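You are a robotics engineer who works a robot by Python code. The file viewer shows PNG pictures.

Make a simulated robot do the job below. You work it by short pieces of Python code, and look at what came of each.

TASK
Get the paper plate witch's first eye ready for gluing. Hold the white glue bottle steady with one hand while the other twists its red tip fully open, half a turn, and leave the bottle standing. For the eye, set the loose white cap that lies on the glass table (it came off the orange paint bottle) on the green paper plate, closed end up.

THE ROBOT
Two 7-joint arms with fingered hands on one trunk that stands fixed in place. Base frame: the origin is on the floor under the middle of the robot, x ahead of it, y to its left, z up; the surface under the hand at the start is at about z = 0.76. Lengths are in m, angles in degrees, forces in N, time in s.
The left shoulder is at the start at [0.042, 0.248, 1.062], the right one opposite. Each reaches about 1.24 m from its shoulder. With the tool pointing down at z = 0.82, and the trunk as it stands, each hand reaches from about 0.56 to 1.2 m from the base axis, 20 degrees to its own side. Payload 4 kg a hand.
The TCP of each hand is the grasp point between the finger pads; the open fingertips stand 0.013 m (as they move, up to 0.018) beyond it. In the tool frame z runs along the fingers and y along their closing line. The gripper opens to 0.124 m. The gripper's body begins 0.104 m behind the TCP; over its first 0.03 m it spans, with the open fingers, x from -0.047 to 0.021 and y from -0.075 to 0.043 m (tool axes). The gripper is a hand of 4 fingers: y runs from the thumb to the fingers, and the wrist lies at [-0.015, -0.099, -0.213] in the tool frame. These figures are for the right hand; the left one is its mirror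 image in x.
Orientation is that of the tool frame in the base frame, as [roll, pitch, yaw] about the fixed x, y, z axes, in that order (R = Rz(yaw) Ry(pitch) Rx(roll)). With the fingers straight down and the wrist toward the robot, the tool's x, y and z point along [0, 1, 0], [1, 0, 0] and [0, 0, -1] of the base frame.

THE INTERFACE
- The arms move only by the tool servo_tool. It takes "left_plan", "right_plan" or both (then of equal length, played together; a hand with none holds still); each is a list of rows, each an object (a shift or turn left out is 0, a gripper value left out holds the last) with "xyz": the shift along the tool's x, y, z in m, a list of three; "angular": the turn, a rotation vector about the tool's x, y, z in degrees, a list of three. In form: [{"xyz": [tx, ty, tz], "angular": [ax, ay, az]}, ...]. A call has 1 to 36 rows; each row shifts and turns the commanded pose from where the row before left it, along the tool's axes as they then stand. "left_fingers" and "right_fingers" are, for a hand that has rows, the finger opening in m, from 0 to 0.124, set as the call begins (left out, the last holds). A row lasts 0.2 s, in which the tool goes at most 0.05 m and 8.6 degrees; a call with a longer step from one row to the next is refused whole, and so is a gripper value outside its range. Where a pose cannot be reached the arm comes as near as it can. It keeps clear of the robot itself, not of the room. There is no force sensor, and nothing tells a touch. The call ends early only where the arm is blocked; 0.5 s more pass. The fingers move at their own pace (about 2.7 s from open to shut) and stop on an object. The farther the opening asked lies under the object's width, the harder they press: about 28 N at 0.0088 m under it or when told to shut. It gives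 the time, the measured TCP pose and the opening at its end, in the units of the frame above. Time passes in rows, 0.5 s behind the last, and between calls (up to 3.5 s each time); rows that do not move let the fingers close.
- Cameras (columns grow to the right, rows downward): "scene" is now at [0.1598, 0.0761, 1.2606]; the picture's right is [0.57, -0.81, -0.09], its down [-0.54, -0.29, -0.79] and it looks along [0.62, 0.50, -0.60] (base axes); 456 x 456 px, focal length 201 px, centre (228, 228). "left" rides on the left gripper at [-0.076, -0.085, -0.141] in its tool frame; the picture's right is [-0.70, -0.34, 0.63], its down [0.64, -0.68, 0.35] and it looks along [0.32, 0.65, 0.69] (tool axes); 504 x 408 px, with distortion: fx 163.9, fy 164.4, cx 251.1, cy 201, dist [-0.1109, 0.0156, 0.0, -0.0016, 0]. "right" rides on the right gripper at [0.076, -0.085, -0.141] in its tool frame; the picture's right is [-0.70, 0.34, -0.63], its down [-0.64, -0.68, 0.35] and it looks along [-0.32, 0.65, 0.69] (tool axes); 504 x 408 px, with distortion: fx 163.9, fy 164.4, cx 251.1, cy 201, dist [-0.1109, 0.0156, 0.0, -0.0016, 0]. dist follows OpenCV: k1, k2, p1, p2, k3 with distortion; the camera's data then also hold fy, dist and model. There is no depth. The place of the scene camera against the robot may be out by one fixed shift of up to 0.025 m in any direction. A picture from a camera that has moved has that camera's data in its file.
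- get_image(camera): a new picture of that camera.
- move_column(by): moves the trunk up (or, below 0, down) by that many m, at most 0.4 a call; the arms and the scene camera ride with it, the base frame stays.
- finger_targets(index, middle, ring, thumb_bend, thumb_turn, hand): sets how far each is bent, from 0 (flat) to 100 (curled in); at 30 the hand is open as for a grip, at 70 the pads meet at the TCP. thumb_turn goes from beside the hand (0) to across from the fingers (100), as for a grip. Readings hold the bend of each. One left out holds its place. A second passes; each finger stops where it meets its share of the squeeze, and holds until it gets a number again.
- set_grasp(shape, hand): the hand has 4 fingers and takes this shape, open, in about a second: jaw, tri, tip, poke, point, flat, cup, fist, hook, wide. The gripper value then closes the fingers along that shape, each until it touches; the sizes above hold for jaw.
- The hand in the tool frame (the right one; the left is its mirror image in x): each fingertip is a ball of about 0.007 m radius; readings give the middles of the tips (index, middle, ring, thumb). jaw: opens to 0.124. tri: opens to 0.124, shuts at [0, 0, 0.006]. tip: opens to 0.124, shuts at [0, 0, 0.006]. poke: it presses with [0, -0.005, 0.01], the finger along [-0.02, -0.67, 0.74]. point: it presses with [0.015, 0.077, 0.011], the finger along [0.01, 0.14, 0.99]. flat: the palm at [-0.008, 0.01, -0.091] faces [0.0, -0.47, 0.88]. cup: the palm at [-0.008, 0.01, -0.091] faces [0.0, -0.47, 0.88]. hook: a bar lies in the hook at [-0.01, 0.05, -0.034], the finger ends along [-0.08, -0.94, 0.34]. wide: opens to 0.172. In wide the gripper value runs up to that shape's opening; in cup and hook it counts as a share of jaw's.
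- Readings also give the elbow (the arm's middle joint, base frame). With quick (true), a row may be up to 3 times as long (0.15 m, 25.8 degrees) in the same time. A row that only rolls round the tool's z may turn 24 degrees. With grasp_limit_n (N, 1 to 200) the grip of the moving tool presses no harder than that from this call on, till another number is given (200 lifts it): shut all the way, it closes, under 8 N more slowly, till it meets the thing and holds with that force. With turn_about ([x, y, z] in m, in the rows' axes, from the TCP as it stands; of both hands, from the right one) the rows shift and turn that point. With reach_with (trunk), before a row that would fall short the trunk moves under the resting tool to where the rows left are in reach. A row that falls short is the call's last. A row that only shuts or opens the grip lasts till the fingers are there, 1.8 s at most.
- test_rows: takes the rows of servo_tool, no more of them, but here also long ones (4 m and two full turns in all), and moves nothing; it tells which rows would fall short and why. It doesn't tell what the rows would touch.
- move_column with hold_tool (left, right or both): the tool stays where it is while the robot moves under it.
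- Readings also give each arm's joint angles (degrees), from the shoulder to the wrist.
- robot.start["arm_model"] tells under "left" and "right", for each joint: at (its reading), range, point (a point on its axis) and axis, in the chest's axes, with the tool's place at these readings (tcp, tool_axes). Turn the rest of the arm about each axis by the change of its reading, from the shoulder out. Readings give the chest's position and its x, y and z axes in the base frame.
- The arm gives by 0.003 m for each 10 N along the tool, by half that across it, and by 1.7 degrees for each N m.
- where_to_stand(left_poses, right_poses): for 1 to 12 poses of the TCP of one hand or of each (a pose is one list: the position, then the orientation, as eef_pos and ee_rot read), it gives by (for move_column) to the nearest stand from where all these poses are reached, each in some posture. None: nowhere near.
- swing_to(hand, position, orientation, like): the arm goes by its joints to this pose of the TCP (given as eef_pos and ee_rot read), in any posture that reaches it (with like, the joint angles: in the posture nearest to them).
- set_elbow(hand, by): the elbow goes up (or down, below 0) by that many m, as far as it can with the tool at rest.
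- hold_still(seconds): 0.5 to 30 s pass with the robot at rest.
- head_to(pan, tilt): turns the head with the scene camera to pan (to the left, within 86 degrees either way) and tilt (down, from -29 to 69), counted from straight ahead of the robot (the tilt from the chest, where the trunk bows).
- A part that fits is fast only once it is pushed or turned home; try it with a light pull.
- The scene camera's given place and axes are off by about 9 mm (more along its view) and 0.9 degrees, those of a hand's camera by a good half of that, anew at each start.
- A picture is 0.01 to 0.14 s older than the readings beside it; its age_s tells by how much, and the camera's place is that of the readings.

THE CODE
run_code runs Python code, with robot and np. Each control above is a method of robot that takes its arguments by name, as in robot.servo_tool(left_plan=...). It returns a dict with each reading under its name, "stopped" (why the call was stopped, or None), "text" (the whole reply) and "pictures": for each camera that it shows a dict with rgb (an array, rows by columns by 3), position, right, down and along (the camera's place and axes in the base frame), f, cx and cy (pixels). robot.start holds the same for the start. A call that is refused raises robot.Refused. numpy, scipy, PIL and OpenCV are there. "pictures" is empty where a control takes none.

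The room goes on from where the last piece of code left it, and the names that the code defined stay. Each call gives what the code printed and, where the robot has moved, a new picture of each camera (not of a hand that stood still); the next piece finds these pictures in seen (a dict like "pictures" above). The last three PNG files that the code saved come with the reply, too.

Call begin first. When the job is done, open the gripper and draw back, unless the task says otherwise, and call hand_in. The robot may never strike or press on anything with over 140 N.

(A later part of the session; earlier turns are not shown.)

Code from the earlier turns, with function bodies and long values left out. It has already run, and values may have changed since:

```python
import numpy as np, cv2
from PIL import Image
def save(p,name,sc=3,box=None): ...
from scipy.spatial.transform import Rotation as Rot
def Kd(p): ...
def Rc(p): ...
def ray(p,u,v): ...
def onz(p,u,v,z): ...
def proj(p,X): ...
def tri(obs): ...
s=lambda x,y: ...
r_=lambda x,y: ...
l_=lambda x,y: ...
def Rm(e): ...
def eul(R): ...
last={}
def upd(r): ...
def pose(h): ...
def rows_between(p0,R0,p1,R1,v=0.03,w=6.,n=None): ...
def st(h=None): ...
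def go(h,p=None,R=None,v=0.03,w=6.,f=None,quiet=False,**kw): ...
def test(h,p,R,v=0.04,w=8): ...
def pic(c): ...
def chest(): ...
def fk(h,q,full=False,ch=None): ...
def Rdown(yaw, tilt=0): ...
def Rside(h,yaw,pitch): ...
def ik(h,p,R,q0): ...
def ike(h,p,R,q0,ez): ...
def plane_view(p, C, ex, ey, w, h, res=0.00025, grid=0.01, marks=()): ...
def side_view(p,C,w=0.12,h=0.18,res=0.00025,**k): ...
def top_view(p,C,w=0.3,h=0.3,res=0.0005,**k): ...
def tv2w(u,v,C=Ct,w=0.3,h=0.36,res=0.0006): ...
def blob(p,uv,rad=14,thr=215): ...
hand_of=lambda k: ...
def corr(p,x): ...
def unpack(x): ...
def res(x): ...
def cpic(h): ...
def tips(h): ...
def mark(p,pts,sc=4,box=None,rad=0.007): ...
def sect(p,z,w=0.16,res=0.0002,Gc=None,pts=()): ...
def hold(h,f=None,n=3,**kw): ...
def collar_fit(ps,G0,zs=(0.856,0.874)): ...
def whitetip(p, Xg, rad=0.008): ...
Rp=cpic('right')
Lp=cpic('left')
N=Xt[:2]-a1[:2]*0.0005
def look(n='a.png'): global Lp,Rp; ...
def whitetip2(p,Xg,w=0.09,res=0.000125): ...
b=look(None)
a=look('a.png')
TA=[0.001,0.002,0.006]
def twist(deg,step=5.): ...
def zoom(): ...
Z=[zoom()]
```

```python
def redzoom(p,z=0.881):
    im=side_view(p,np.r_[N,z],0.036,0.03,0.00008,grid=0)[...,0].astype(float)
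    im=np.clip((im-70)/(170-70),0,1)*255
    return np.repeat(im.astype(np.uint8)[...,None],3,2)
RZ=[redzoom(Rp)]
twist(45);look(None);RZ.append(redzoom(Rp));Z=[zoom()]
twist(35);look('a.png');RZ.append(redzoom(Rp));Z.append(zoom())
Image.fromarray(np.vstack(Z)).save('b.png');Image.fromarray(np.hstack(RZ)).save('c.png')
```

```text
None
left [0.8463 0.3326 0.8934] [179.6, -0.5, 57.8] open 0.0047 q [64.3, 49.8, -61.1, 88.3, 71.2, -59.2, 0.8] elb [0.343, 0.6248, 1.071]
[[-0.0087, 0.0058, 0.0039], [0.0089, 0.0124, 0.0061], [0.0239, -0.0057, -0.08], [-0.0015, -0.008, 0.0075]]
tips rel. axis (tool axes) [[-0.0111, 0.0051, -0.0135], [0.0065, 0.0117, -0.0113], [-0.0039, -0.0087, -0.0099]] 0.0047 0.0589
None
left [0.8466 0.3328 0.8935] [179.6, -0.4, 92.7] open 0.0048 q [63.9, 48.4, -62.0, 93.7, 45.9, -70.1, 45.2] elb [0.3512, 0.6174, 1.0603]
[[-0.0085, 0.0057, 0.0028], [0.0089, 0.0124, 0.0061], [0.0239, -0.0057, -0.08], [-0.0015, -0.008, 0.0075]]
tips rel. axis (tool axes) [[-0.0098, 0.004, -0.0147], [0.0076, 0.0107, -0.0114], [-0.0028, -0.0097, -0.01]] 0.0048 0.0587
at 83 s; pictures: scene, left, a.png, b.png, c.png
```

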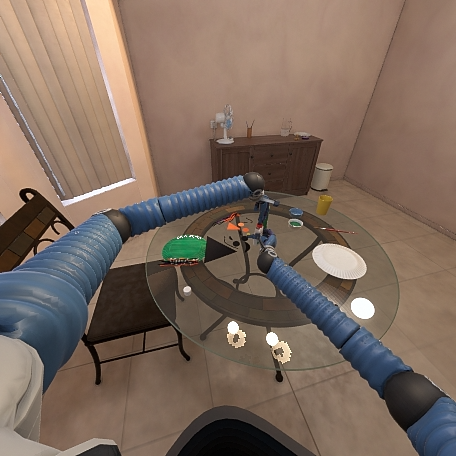

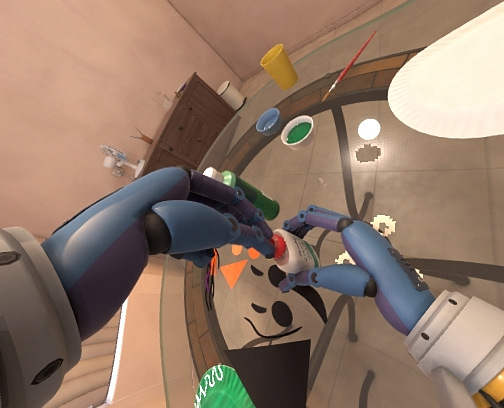

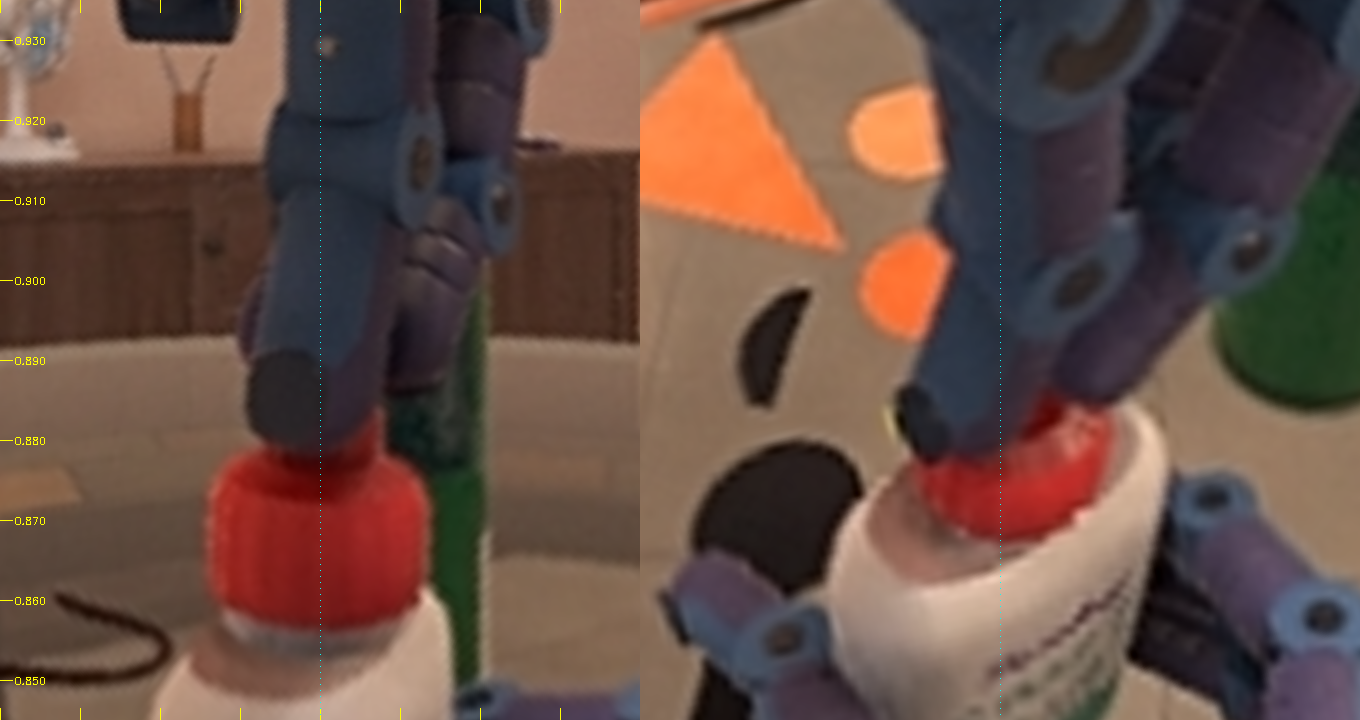

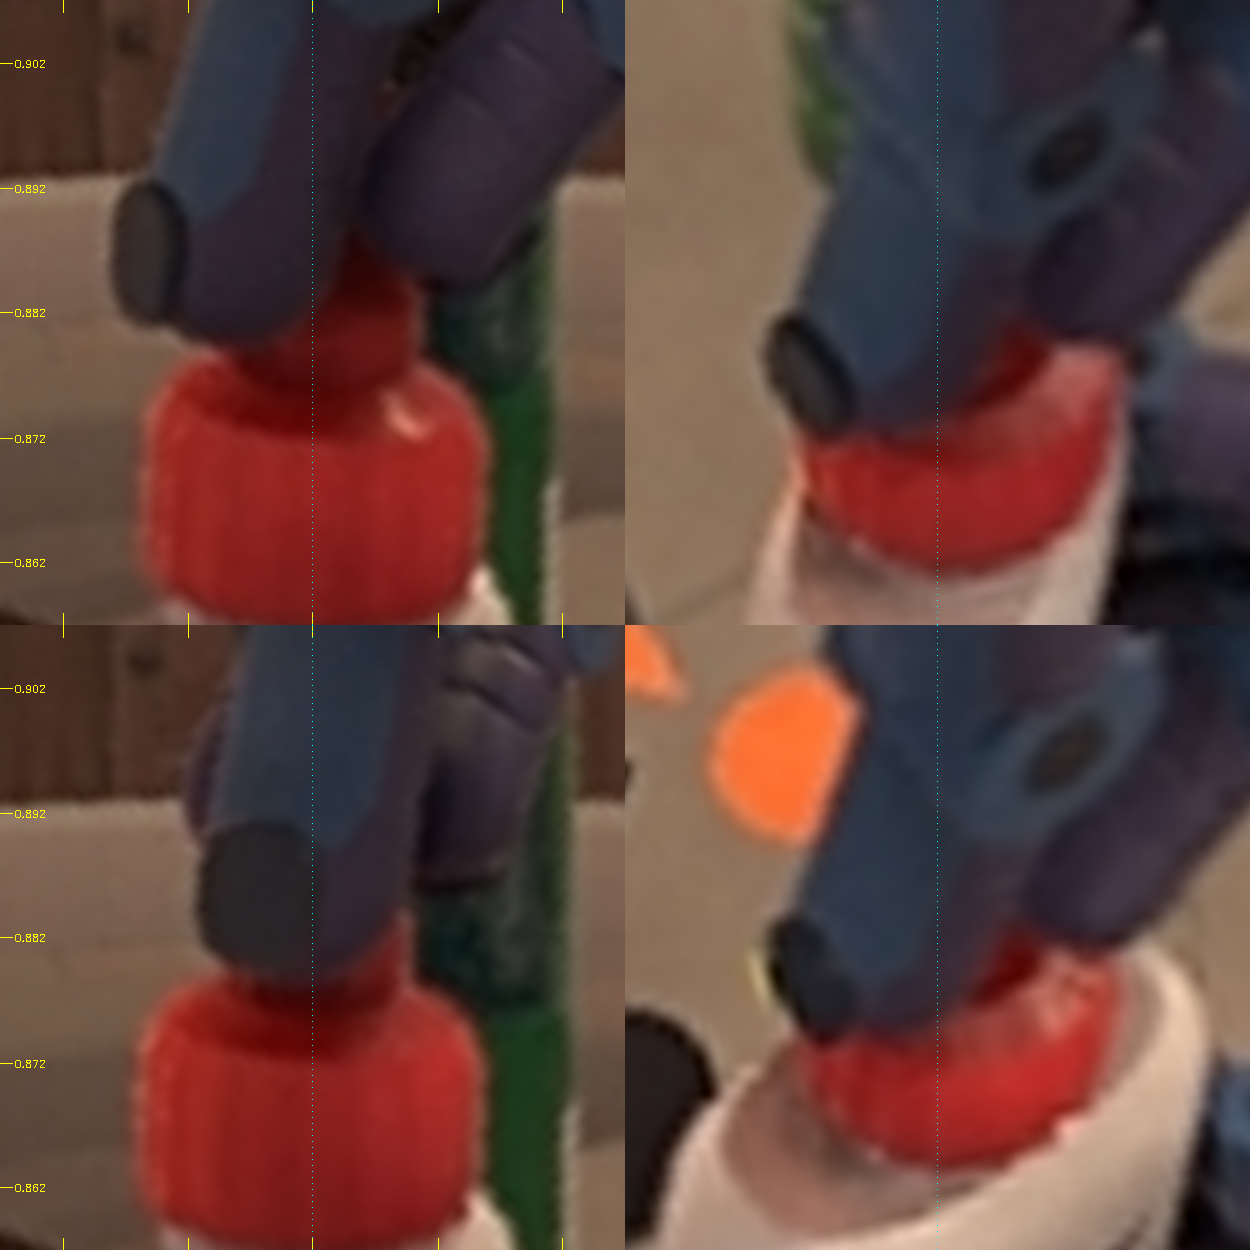

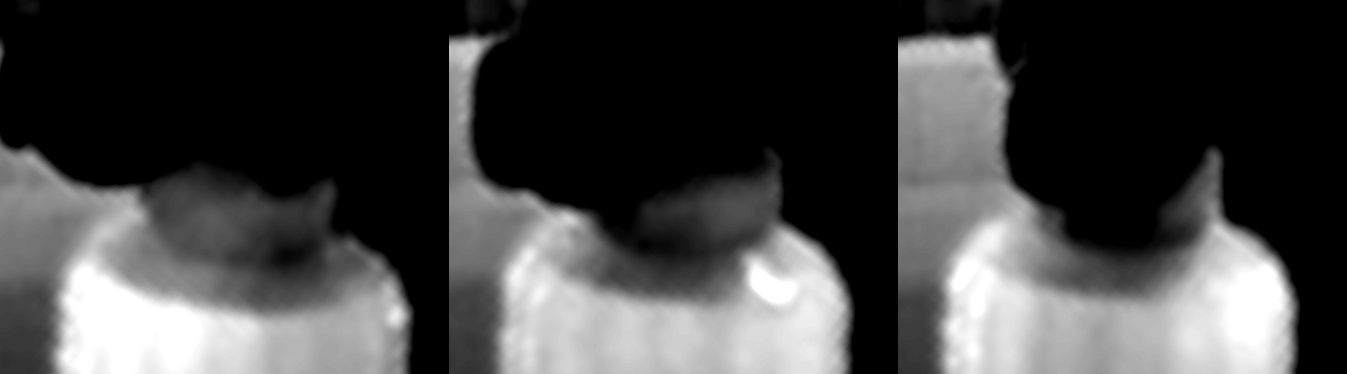

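```python
hold('left',0.036,n=4)
p,R=pose('left');go('left',p+[0,0,0.045],R,v=0.01)
Rp=cpic('right');Lp=cpic('left')
Image.fromarray(np.hstack([side_view(Rp,np.r_[N,0.882],0.05,0.07,0.00008),whitetip2(Lp,np.r_[N,0.88],0.07,0.00008)])).save('a.png')
Image.fromarray(np.hstack([sect(Lp,0.812,0.13,pts=tips('right')),sect(Lp,0.766,0.13),sect(Lp,0.845,0.13)])).save('b.png')
print(last['right_fingertips'],last['right_bend'],last['right_opening'])
```

```text
left [0.8463 0.332  0.9371] [180.0, -0.2, 92.8] open 0.0373 q [66.7, 48.7, -61.3, 94.5, 48.6, -73.3, 44.5] elb [0.3542, 0.6158, 1.0805]
  err [-0.0004  0.001  -0.0002] [ 0.0049 -0.0999 -0.0003]
[[0.0081, 0.0367, 0.0053], [-0.0097, 0.0402, 0.0058], [-0.0251, 0.0419, 0.0004], [0.0007, -0.0342, 0.0076]] [51.0, 49.0, 48.0, 51.0, 100.0] 0.0586
at 87 s; pictures: scene, left, a.png, b.png
```

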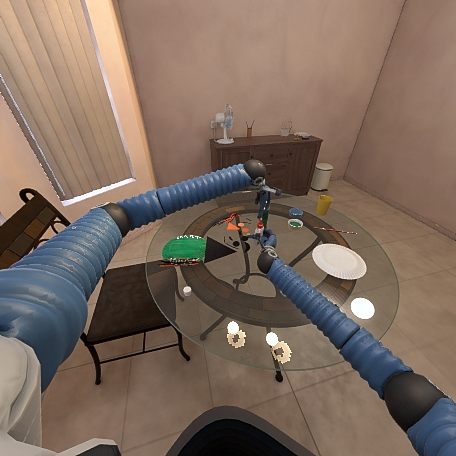

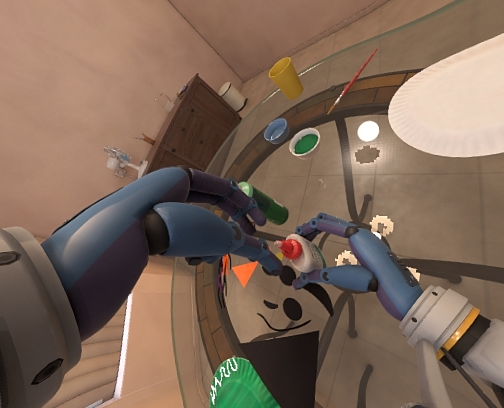

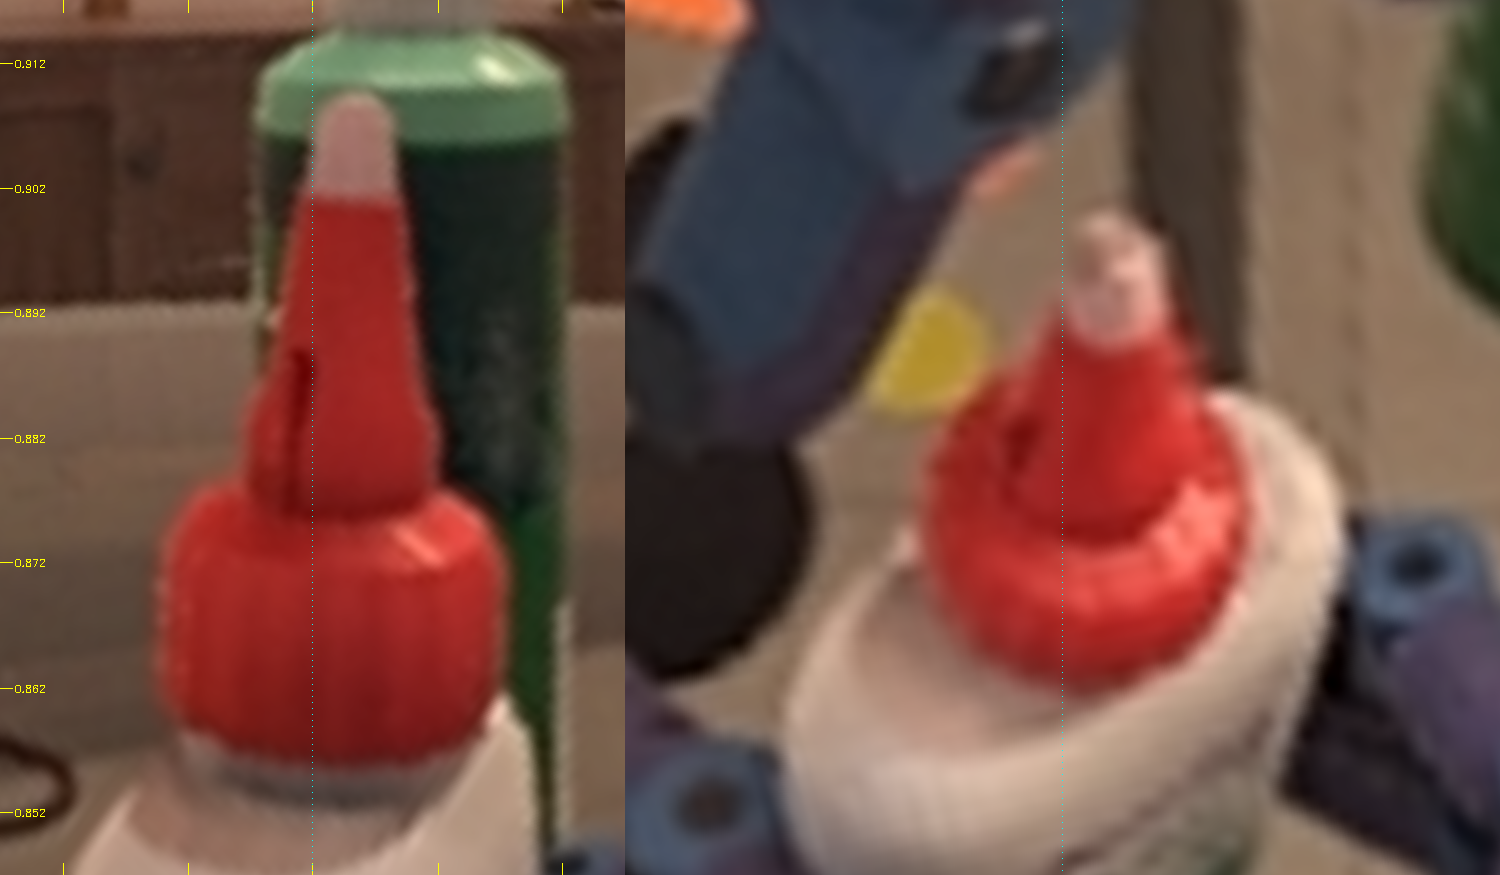

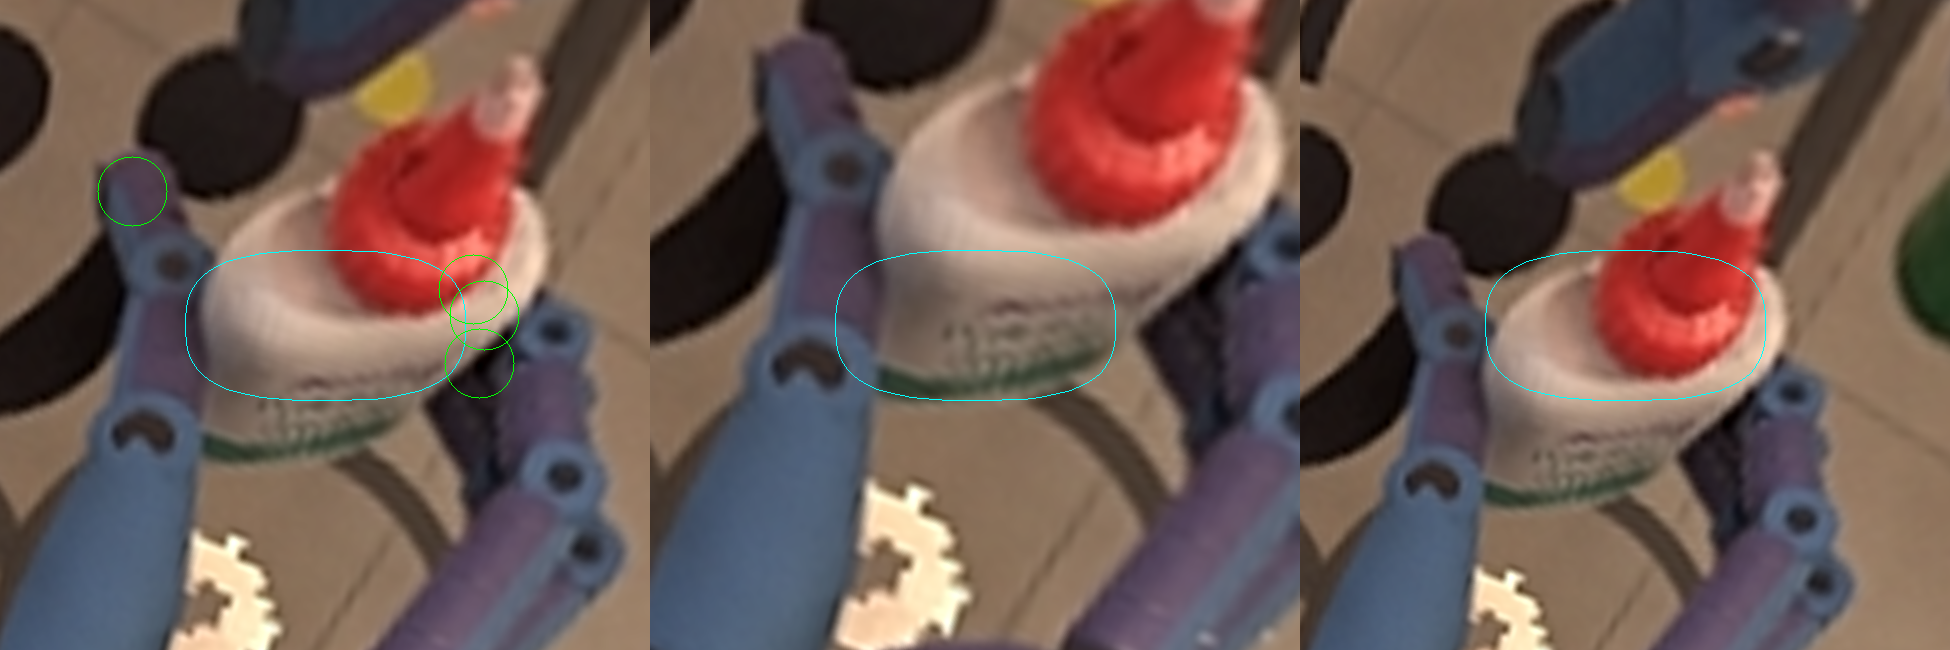

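```python
Xg=np.r_[N,0.9036]
def tipviews(ps,Xg):
    out=[];ab=[]
    for p in ps:
        i,a,b=whitetip(p,Xg);i[200,::5]=255;i[::5,200]=255;out.append(i);ab.append((a,b))
    return np.hstack(out),ab
Lq=[Lp]
go('left',np.r_[N,0.942],Rdown(-45),w=6);Lq.append(cpic('left'))
go('left',np.r_[N,0.942],Rdown(-94),w=6);Lq.append(cpic('left'))
Rp=cpic('right')
im,ab=tipviews([Rp]+Lq,Xg);Image.fromarray(im).save('a.png')
Image.fromarray(np.hstack([sect(x,0.766,0.13) for x in Lq])).save('b.png')
Image.fromarray(np.hstack([side_view(x,np.r_[N,0.83],0.08,0.2,0.0002) for x in [Rp]+Lq])).save('c.png')
```

```text
left [0.8478 0.3348 0.9412] [-180.0, -0.3, 44.9] open 0.0373 q [67.0, 48.9, -58.8, 85.3, 82.1, -64.6, -16.2] elb [0.3561, 0.6168, 1.0847]
  err [-0.0006  0.0005 -0.0008] [ 0.2119 -0.2123 -0.1   ]
left [0.8494 0.3336 0.9425] [-180.0, 0.4, -3.9] open 0.0373 q [70.3, 40.4, -56.7, 67.8, 102.6, -88.9, -70.2] elb [0.4121, 0.5628, 1.087]
  err [ 0.001  -0.0007  0.0005] [0.0276 0.399  0.1   ]
at 91 s; pictures: scene, left, a.png, b.png, c.png
```

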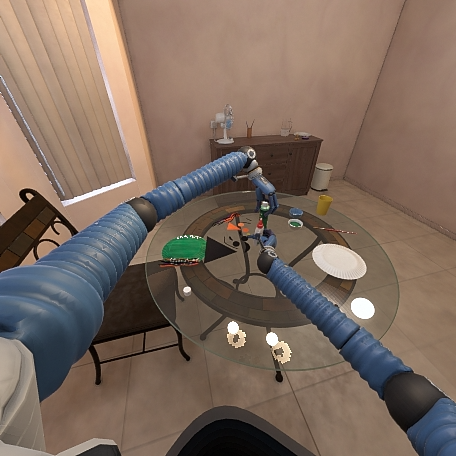

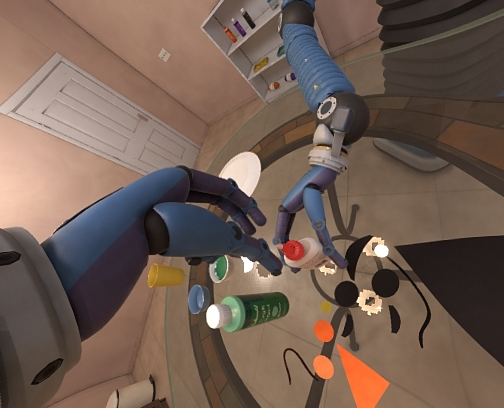

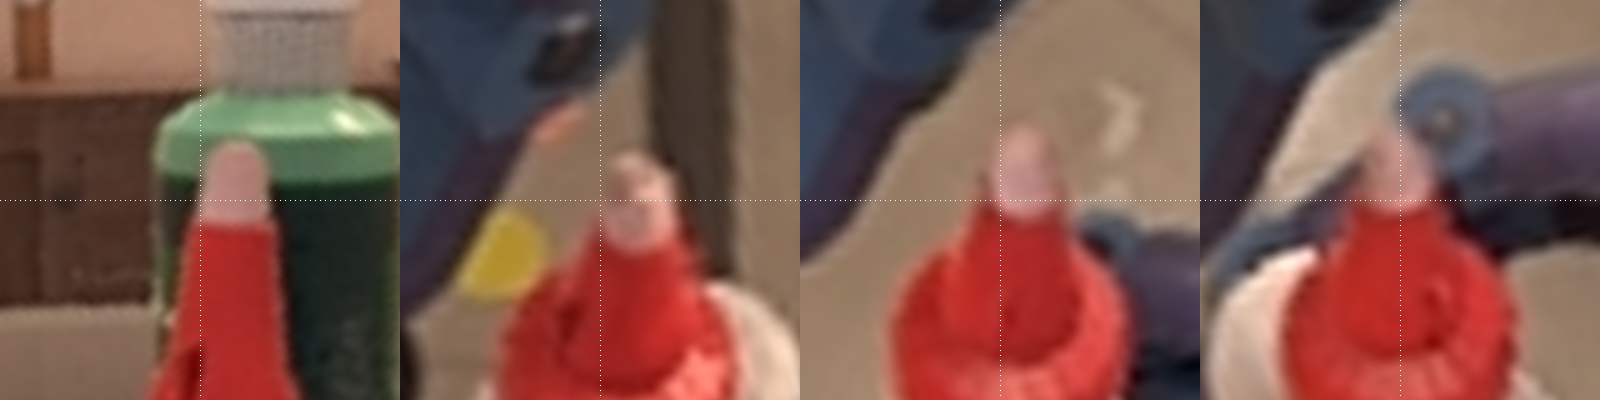

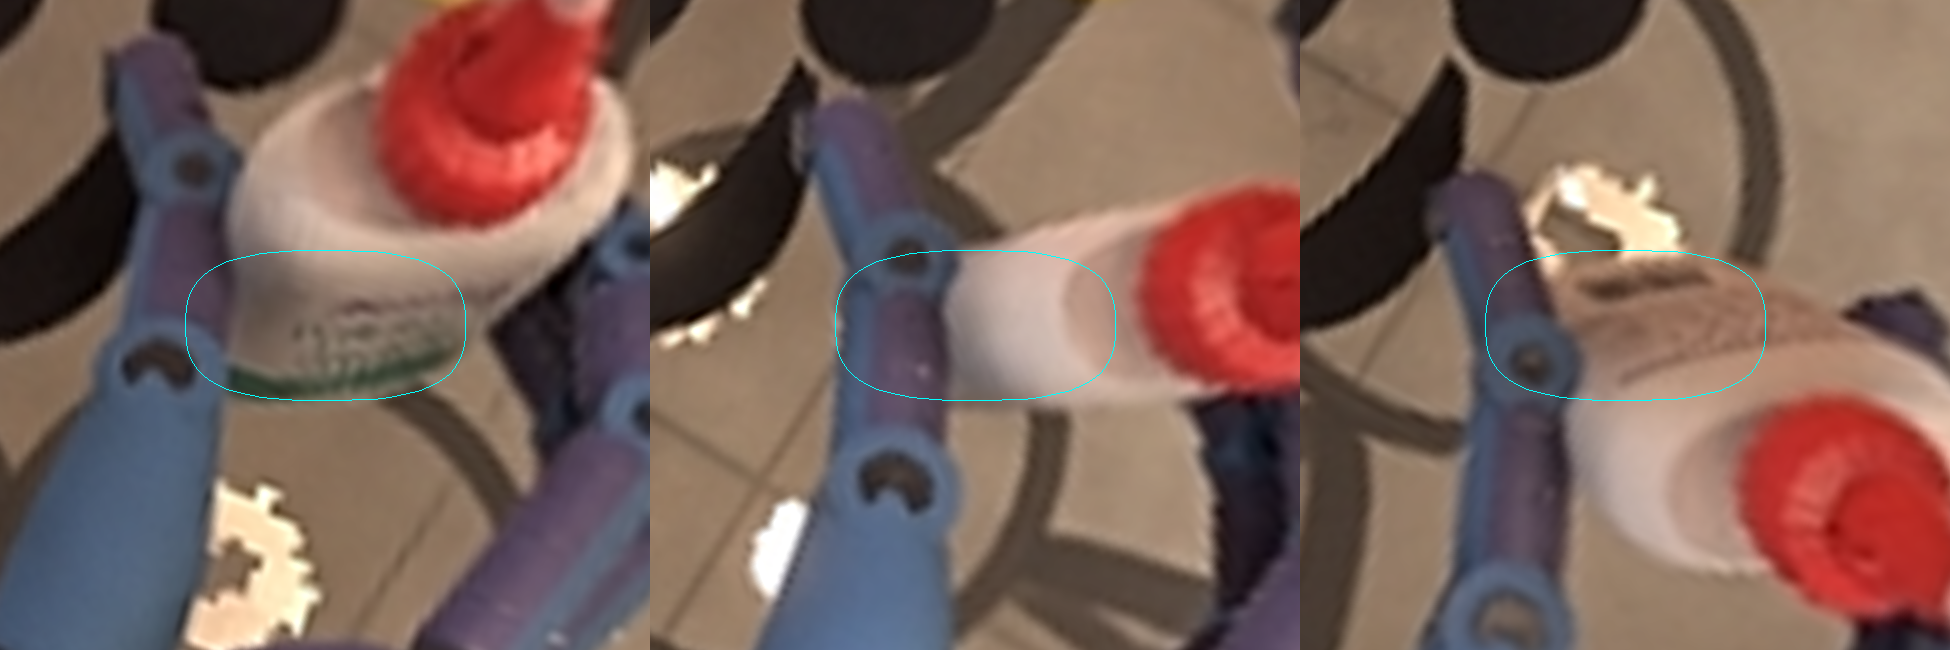

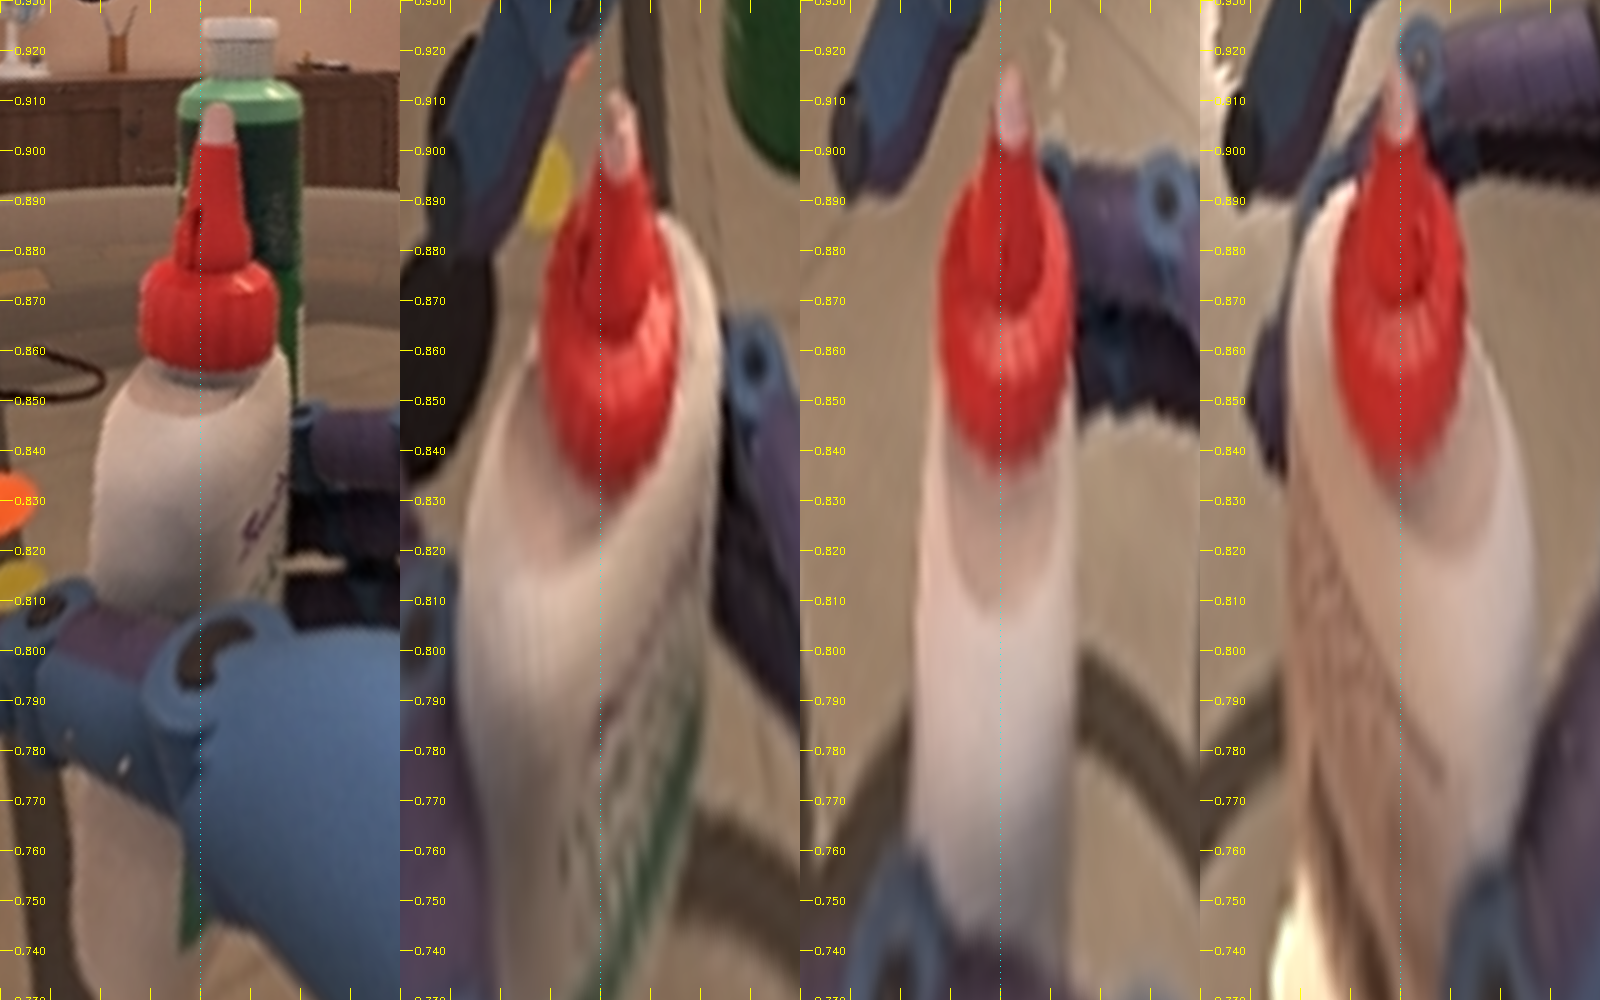

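```python
offs=[(0.0036,0.0014),(0.0038,0.0),(0.0025,0.0025),(0.0,0.003)]
Xt,er=tri([(p,*proj(p,Xg+a*o[0]+b*o[1])) for p,(a,b),o in zip([Rp]+Lq,ab,offs)]);print(Xt,er)
up=np.array([0.03,-0.035,1]);up/=np.linalg.norm(up)
N=(Xt-up*0.016)[:2]
Rtilt=Rot.from_rotvec(np.cross([0,0,1],up)).as_matrix()
RL=Rtilt@Rdown(-92)
PL=np.r_[N,0.8875]-RL@np.array([0.0005,0.002,0.006])
go('left',PL+up*0.035,RL,v=0.01)
go('left',PL,RL,v=0.006,f=0.03)
go('left',PL,RL)
hold('left',0.016,n=3);a=look(None)
hold('left',0.0,n=6,grasp_limit_n=18);b=look(None);print(last['left_fingertips'])
Image.fromarray(np.vstack([a,b])).save('a.png')
```

```text
[0.8506 0.3315 0.9045] [0.0004, 0.0003, 0.0002, 0.0005]
left [0.8509 0.3322 0.9301] [-178.3, 1.5, -2.0] open 0.0373 q [70.8, 40.2, -58.8, 67.4, 102.0, -88.0, -68.2] elb [0.4153, 0.5605, 1.0882]
  err [-0.     -0.0005  0.0016] [-0.2524 -0.277  -0.0233]
left [0.8497 0.3348 0.8921] [-178.1, 2.0, -2.0] open 0.0287 q [68.6, 39.8, -58.8, 66.4, 100.9, -86.7, -69.9] elb [0.4088, 0.5568, 1.0727]
  err [-0.0002  0.0009 -0.0015] [-0.0352  0.2158 -0.0289]
left [0.8497 0.3321 0.8937] [-177.8, 1.5, -2.0] open 0.0287 q [68.6, 39.8, -58.8, 66.8, 100.6, -86.5, -69.7] elb [0.4088, 0.5568, 1.0727]
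  err [-0.0002 -0.0018  0.0001] [ 0.2471 -0.2943 -0.0377]
tips rel. axis (tool axes) [[-0.0105, 0.014, -0.013], [0.0085, 0.0141, -0.0134], [-0.0014, -0.016, -0.0108]] 0.0164 0.0581
tips rel. axis (tool axes) [[-0.0083, 0.008, -0.0169], [0.0086, 0.014, -0.0145], [-0.0005, -0.0049, -0.0137]] 0.0034 0.0579
[[-0.0086, 0.0082, 0.0028], [0.0083, 0.0142, 0.0052], [0.024, -0.0057, -0.0798], [-0.0008, -0.0047, 0.006]]
at 98 s; pictures: scene, left, a.png
```

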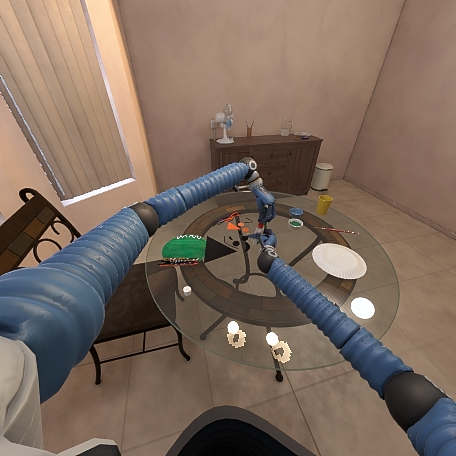

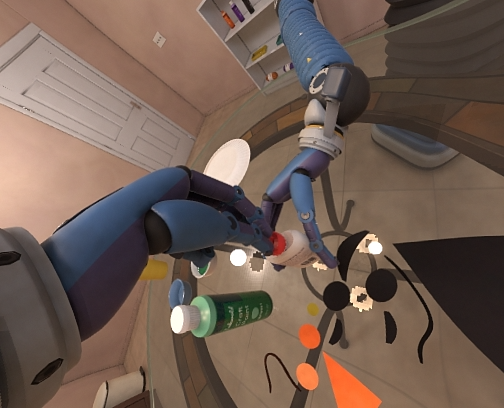

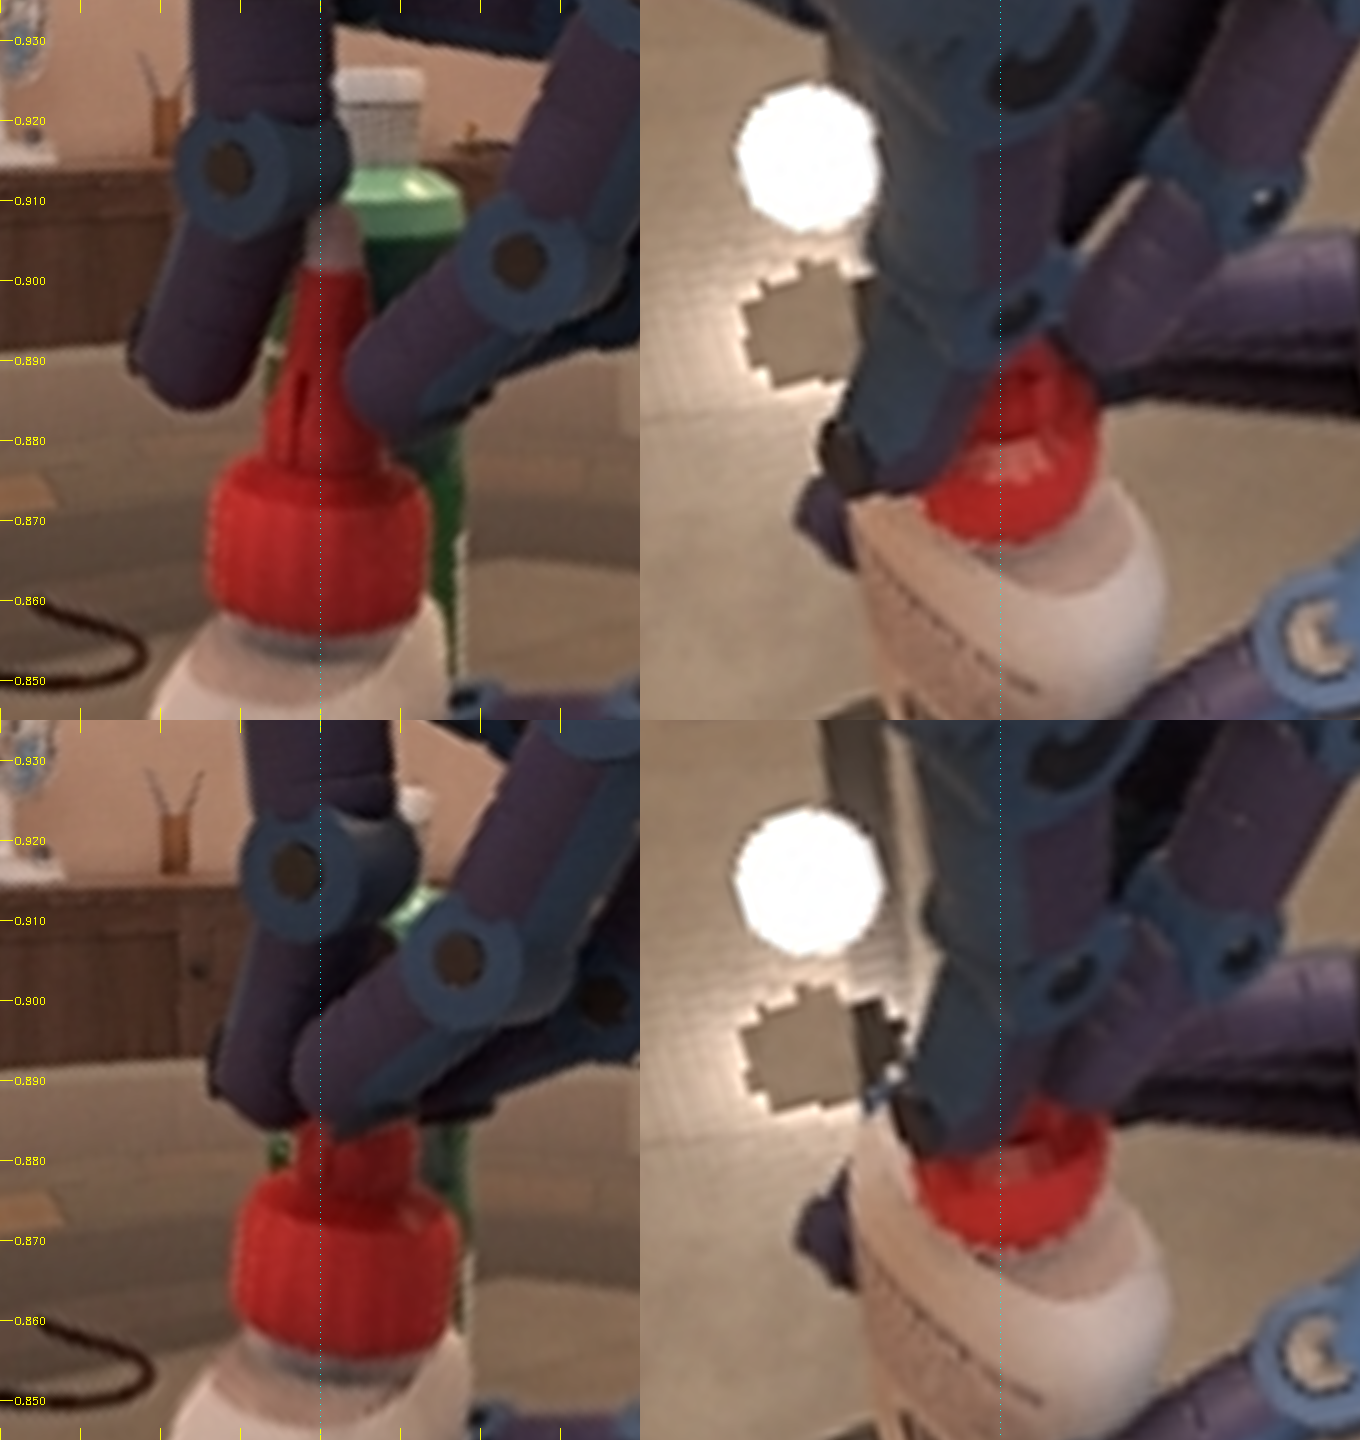

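```python
p,R=pose('left');d=R.T@np.array([-0.002,0.008,0])
upd(robot.servo_tool(left_plan=[{'xyz':(d/4).tolist(),'angular':[0.25,0.1,0]}]*4))
N=N+np.array([-0.002,0.004])
look('a.png');print(last['left_fingertips']);st()
```

```text
tips rel. axis (tool axes) [[-0.0079, 0.0023, -0.0179], [0.0085, 0.0128, -0.0143], [-0.0009, -0.0054, -0.014]] 0.003 0.0579
[[-0.0078, 0.0056, 0.002], [0.0086, 0.0161, 0.0056], [0.024, -0.0057, -0.0798], [-0.0008, -0.0021, 0.0059]]
left [0.8485 0.3386 0.896 ] [-177.7, 1.1, -2.0] open 0.003 q [68.5, 40.4, -58.6, 67.4, 100.4, -86.4, -70.0] elb [0.4078, 0.5597, 1.0716]
right [0.8425 0.3513 0.8093] [179.9, -73.6, 61.2] open 0.0579 q [49.1, -1.2, -69.8, 70.1, -26.0, -41.9, 153.6] elb [0.4049, -0.2054, 0.8781]
at 99 s; pictures: scene, left, a.png
```

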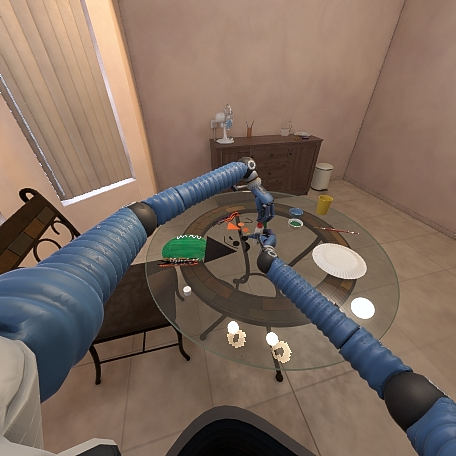

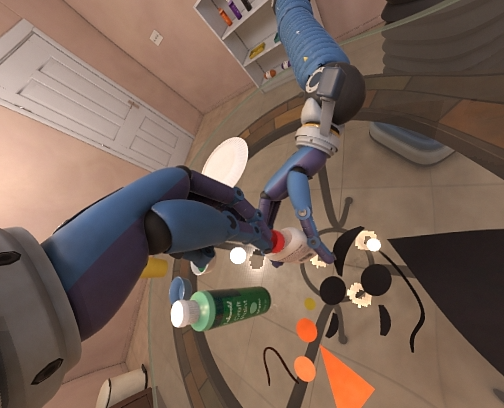

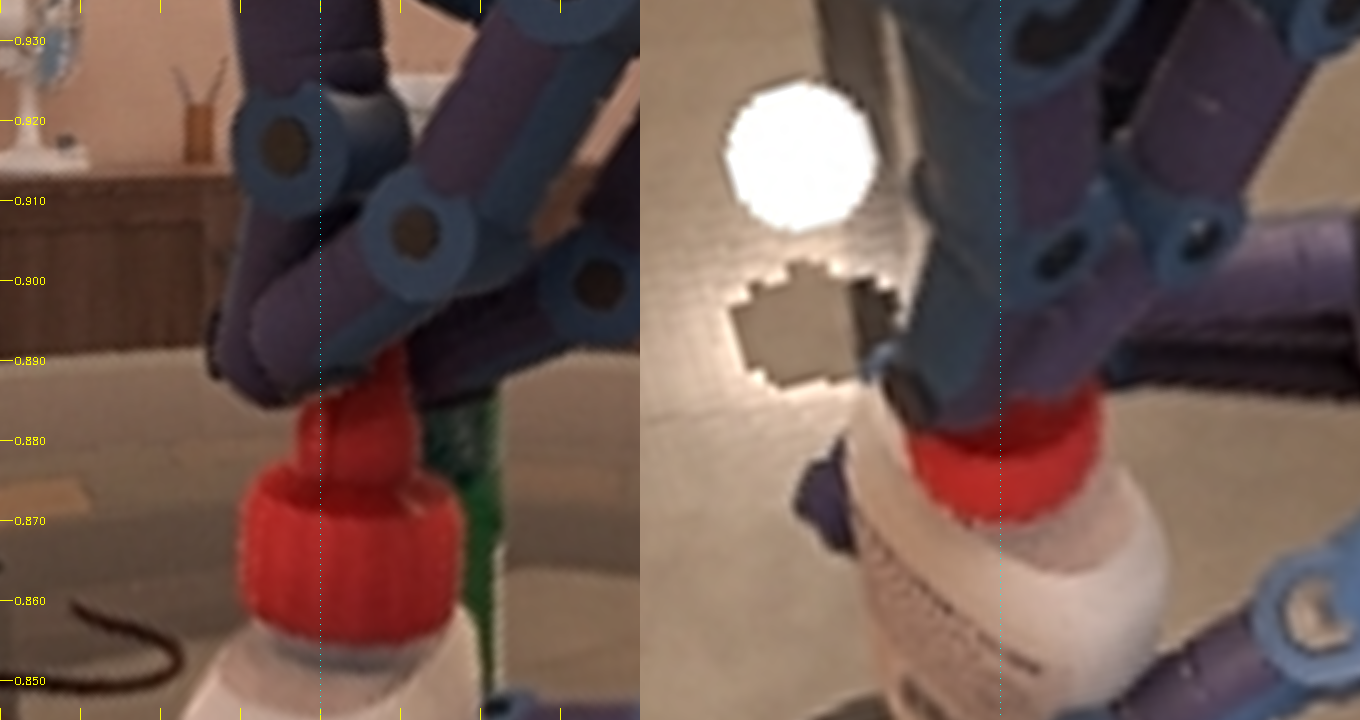

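```python
TA=[0.002,0.007,0.005]
N=np.array([0.8498,0.3325])
def sv(): return side_view(Rp,np.r_[N,0.872],0.05,0.05,0.00008)
Rp=cpic('right');Z=[sv()]
twist(25,4);look(None);Z.append(sv())
twist(25,4);look('a.png');Z.append(sv())
Image.fromarray(np.clip(np.hstack(Z)*1.5,0,255).astype(np.uint8)).save('b.png')
```

```text
None
left [0.8445 0.3374 0.8961] [-177.5, -0.3, 23.0] open 0.0028 q [66.1, 45.7, -59.0, 77.5, 92.9, -71.4, -43.7] elb [0.371, 0.5968, 1.0711]
[[-0.0078, 0.0056, 0.002], [0.0089, 0.0174, 0.0061], [0.024, -0.0057, -0.0798], [-0.0008, -0.0021, 0.0059]]
tips rel. axis (tool axes) [[-0.0107, -0.0019, -0.0178], [0.006, 0.0099, -0.0137], [-0.0037, -0.0096, -0.0139]] 0.0028 0.0578
None
left [0.8443 0.3361 0.8961] [-177.8, -1.7, 48.1] open 0.0023 q [65.4, 49.1, -61.2, 86.0, 77.4, -62.4, -11.9] elb [0.3509, 0.6204, 1.0728]
[[-0.0078, 0.0056, 0.002], [0.0089, 0.0174, 0.0061], [0.024, -0.0057, -0.0798], [-0.0008, -0.0021, 0.0059]]
tips rel. axis (tool axes) [[-0.0082, -0.0017, -0.0179], [0.0085, 0.0101, -0.0138], [-0.0012, -0.0094, -0.014]] 0.0023 0.0578
at 102 s; pictures: scene, left, a.png, b.png
```

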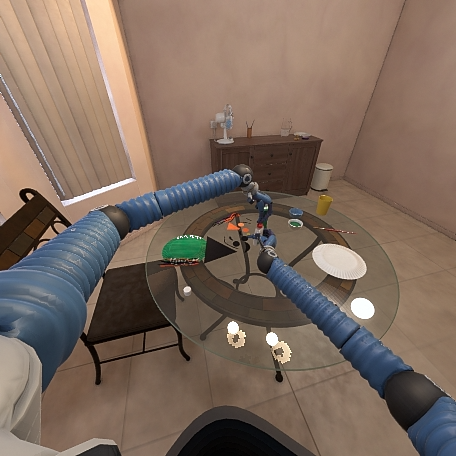

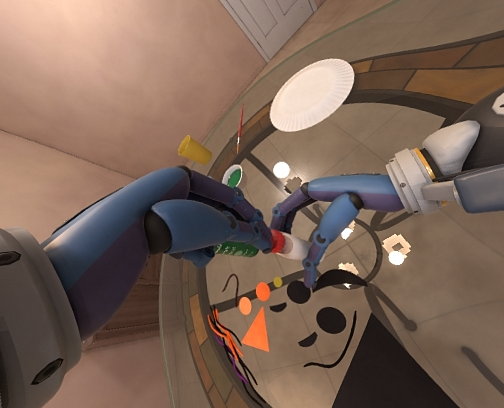

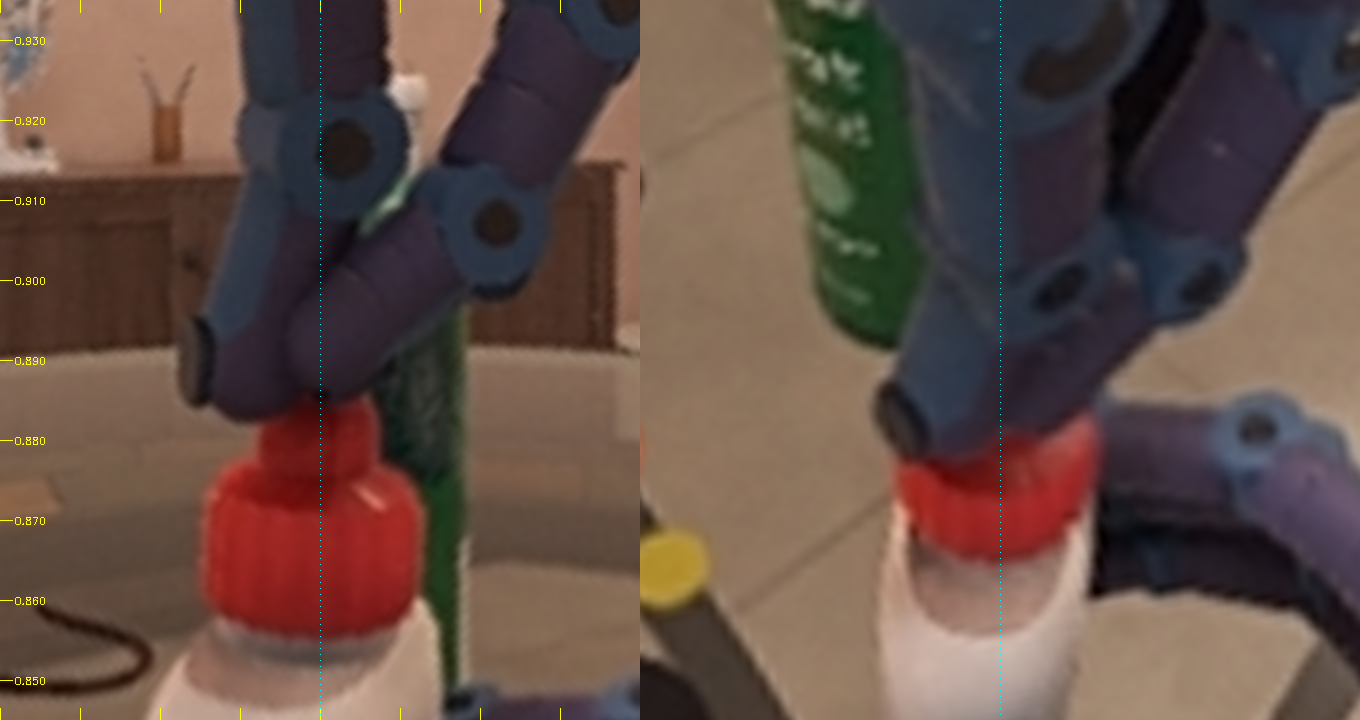

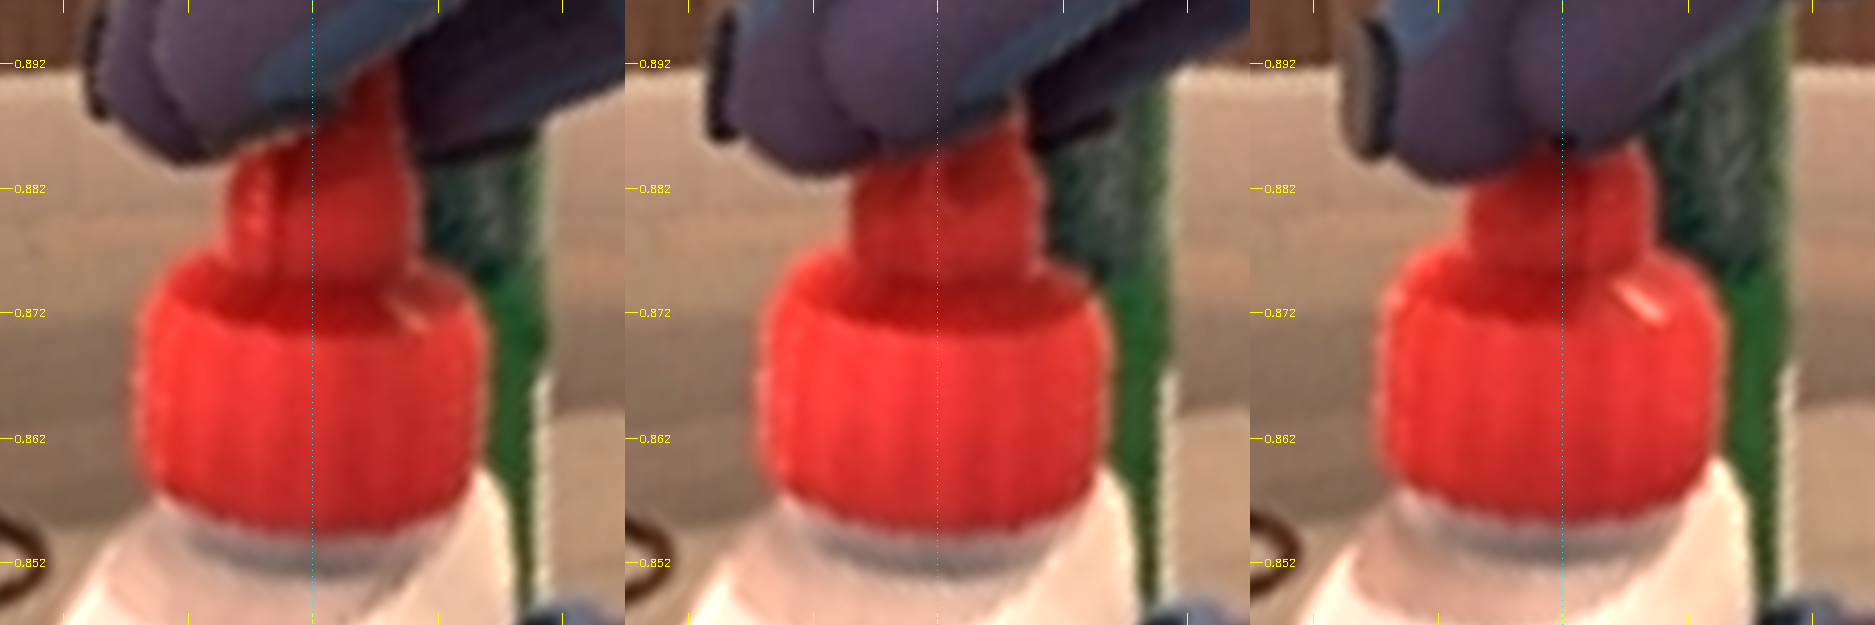

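```python
Z=[sv()];LZ=[sect(Lp,0.845,0.1)]
for k in range(2):
    twist(13,3.3);look(None);Z.append(sv());LZ.append(sect(Lp,0.845,0.1))
Image.fromarray(np.clip(np.hstack(Z)*1.5,0,255).astype(np.uint8)).save('b.png')
Image.fromarray(np.hstack(LZ)).save('c.png')
```

```text
None
left [0.8425 0.3349 0.8962] [-178.0, -2.3, 60.9] open 0.0023 q [65.1, 49.6, -61.9, 89.4, 67.0, -62.1, 5.8] elb [0.3459, 0.6231, 1.0739]
[[-0.0083, 0.0045, 0.0015], [0.0089, 0.0174, 0.0061], [0.024, -0.0057, -0.0798], [-0.0004, -0.0016, 0.0071]]
tips rel. axis (tool axes) [[-0.0089, -0.0037, -0.0185], [0.0083, 0.0092, -0.0139], [-0.001, -0.0098, -0.0129]] 0.0023 0.0575
None
left [0.8416 0.333  0.8961] [-178.7, -2.7, 73.9] open 0.0022 q [65.3, 49.6, -63.0, 92.0, 57.2, -64.4, 23.2] elb [0.3462, 0.624, 1.0743]
[[-0.0062, 0.0043, 0.0025], [0.0085, 0.0171, 0.0078], [0.024, -0.0057, -0.0798], [0.0009, -0.0025, 0.0069]]
tips rel. axis (tool axes) [[-0.007, -0.0042, -0.0175], [0.0077, 0.0086, -0.0122], [0.0001, -0.011, -0.0131]] 0.0022 0.0575
at 105 s; pictures: scene, left, b.png, c.png
```

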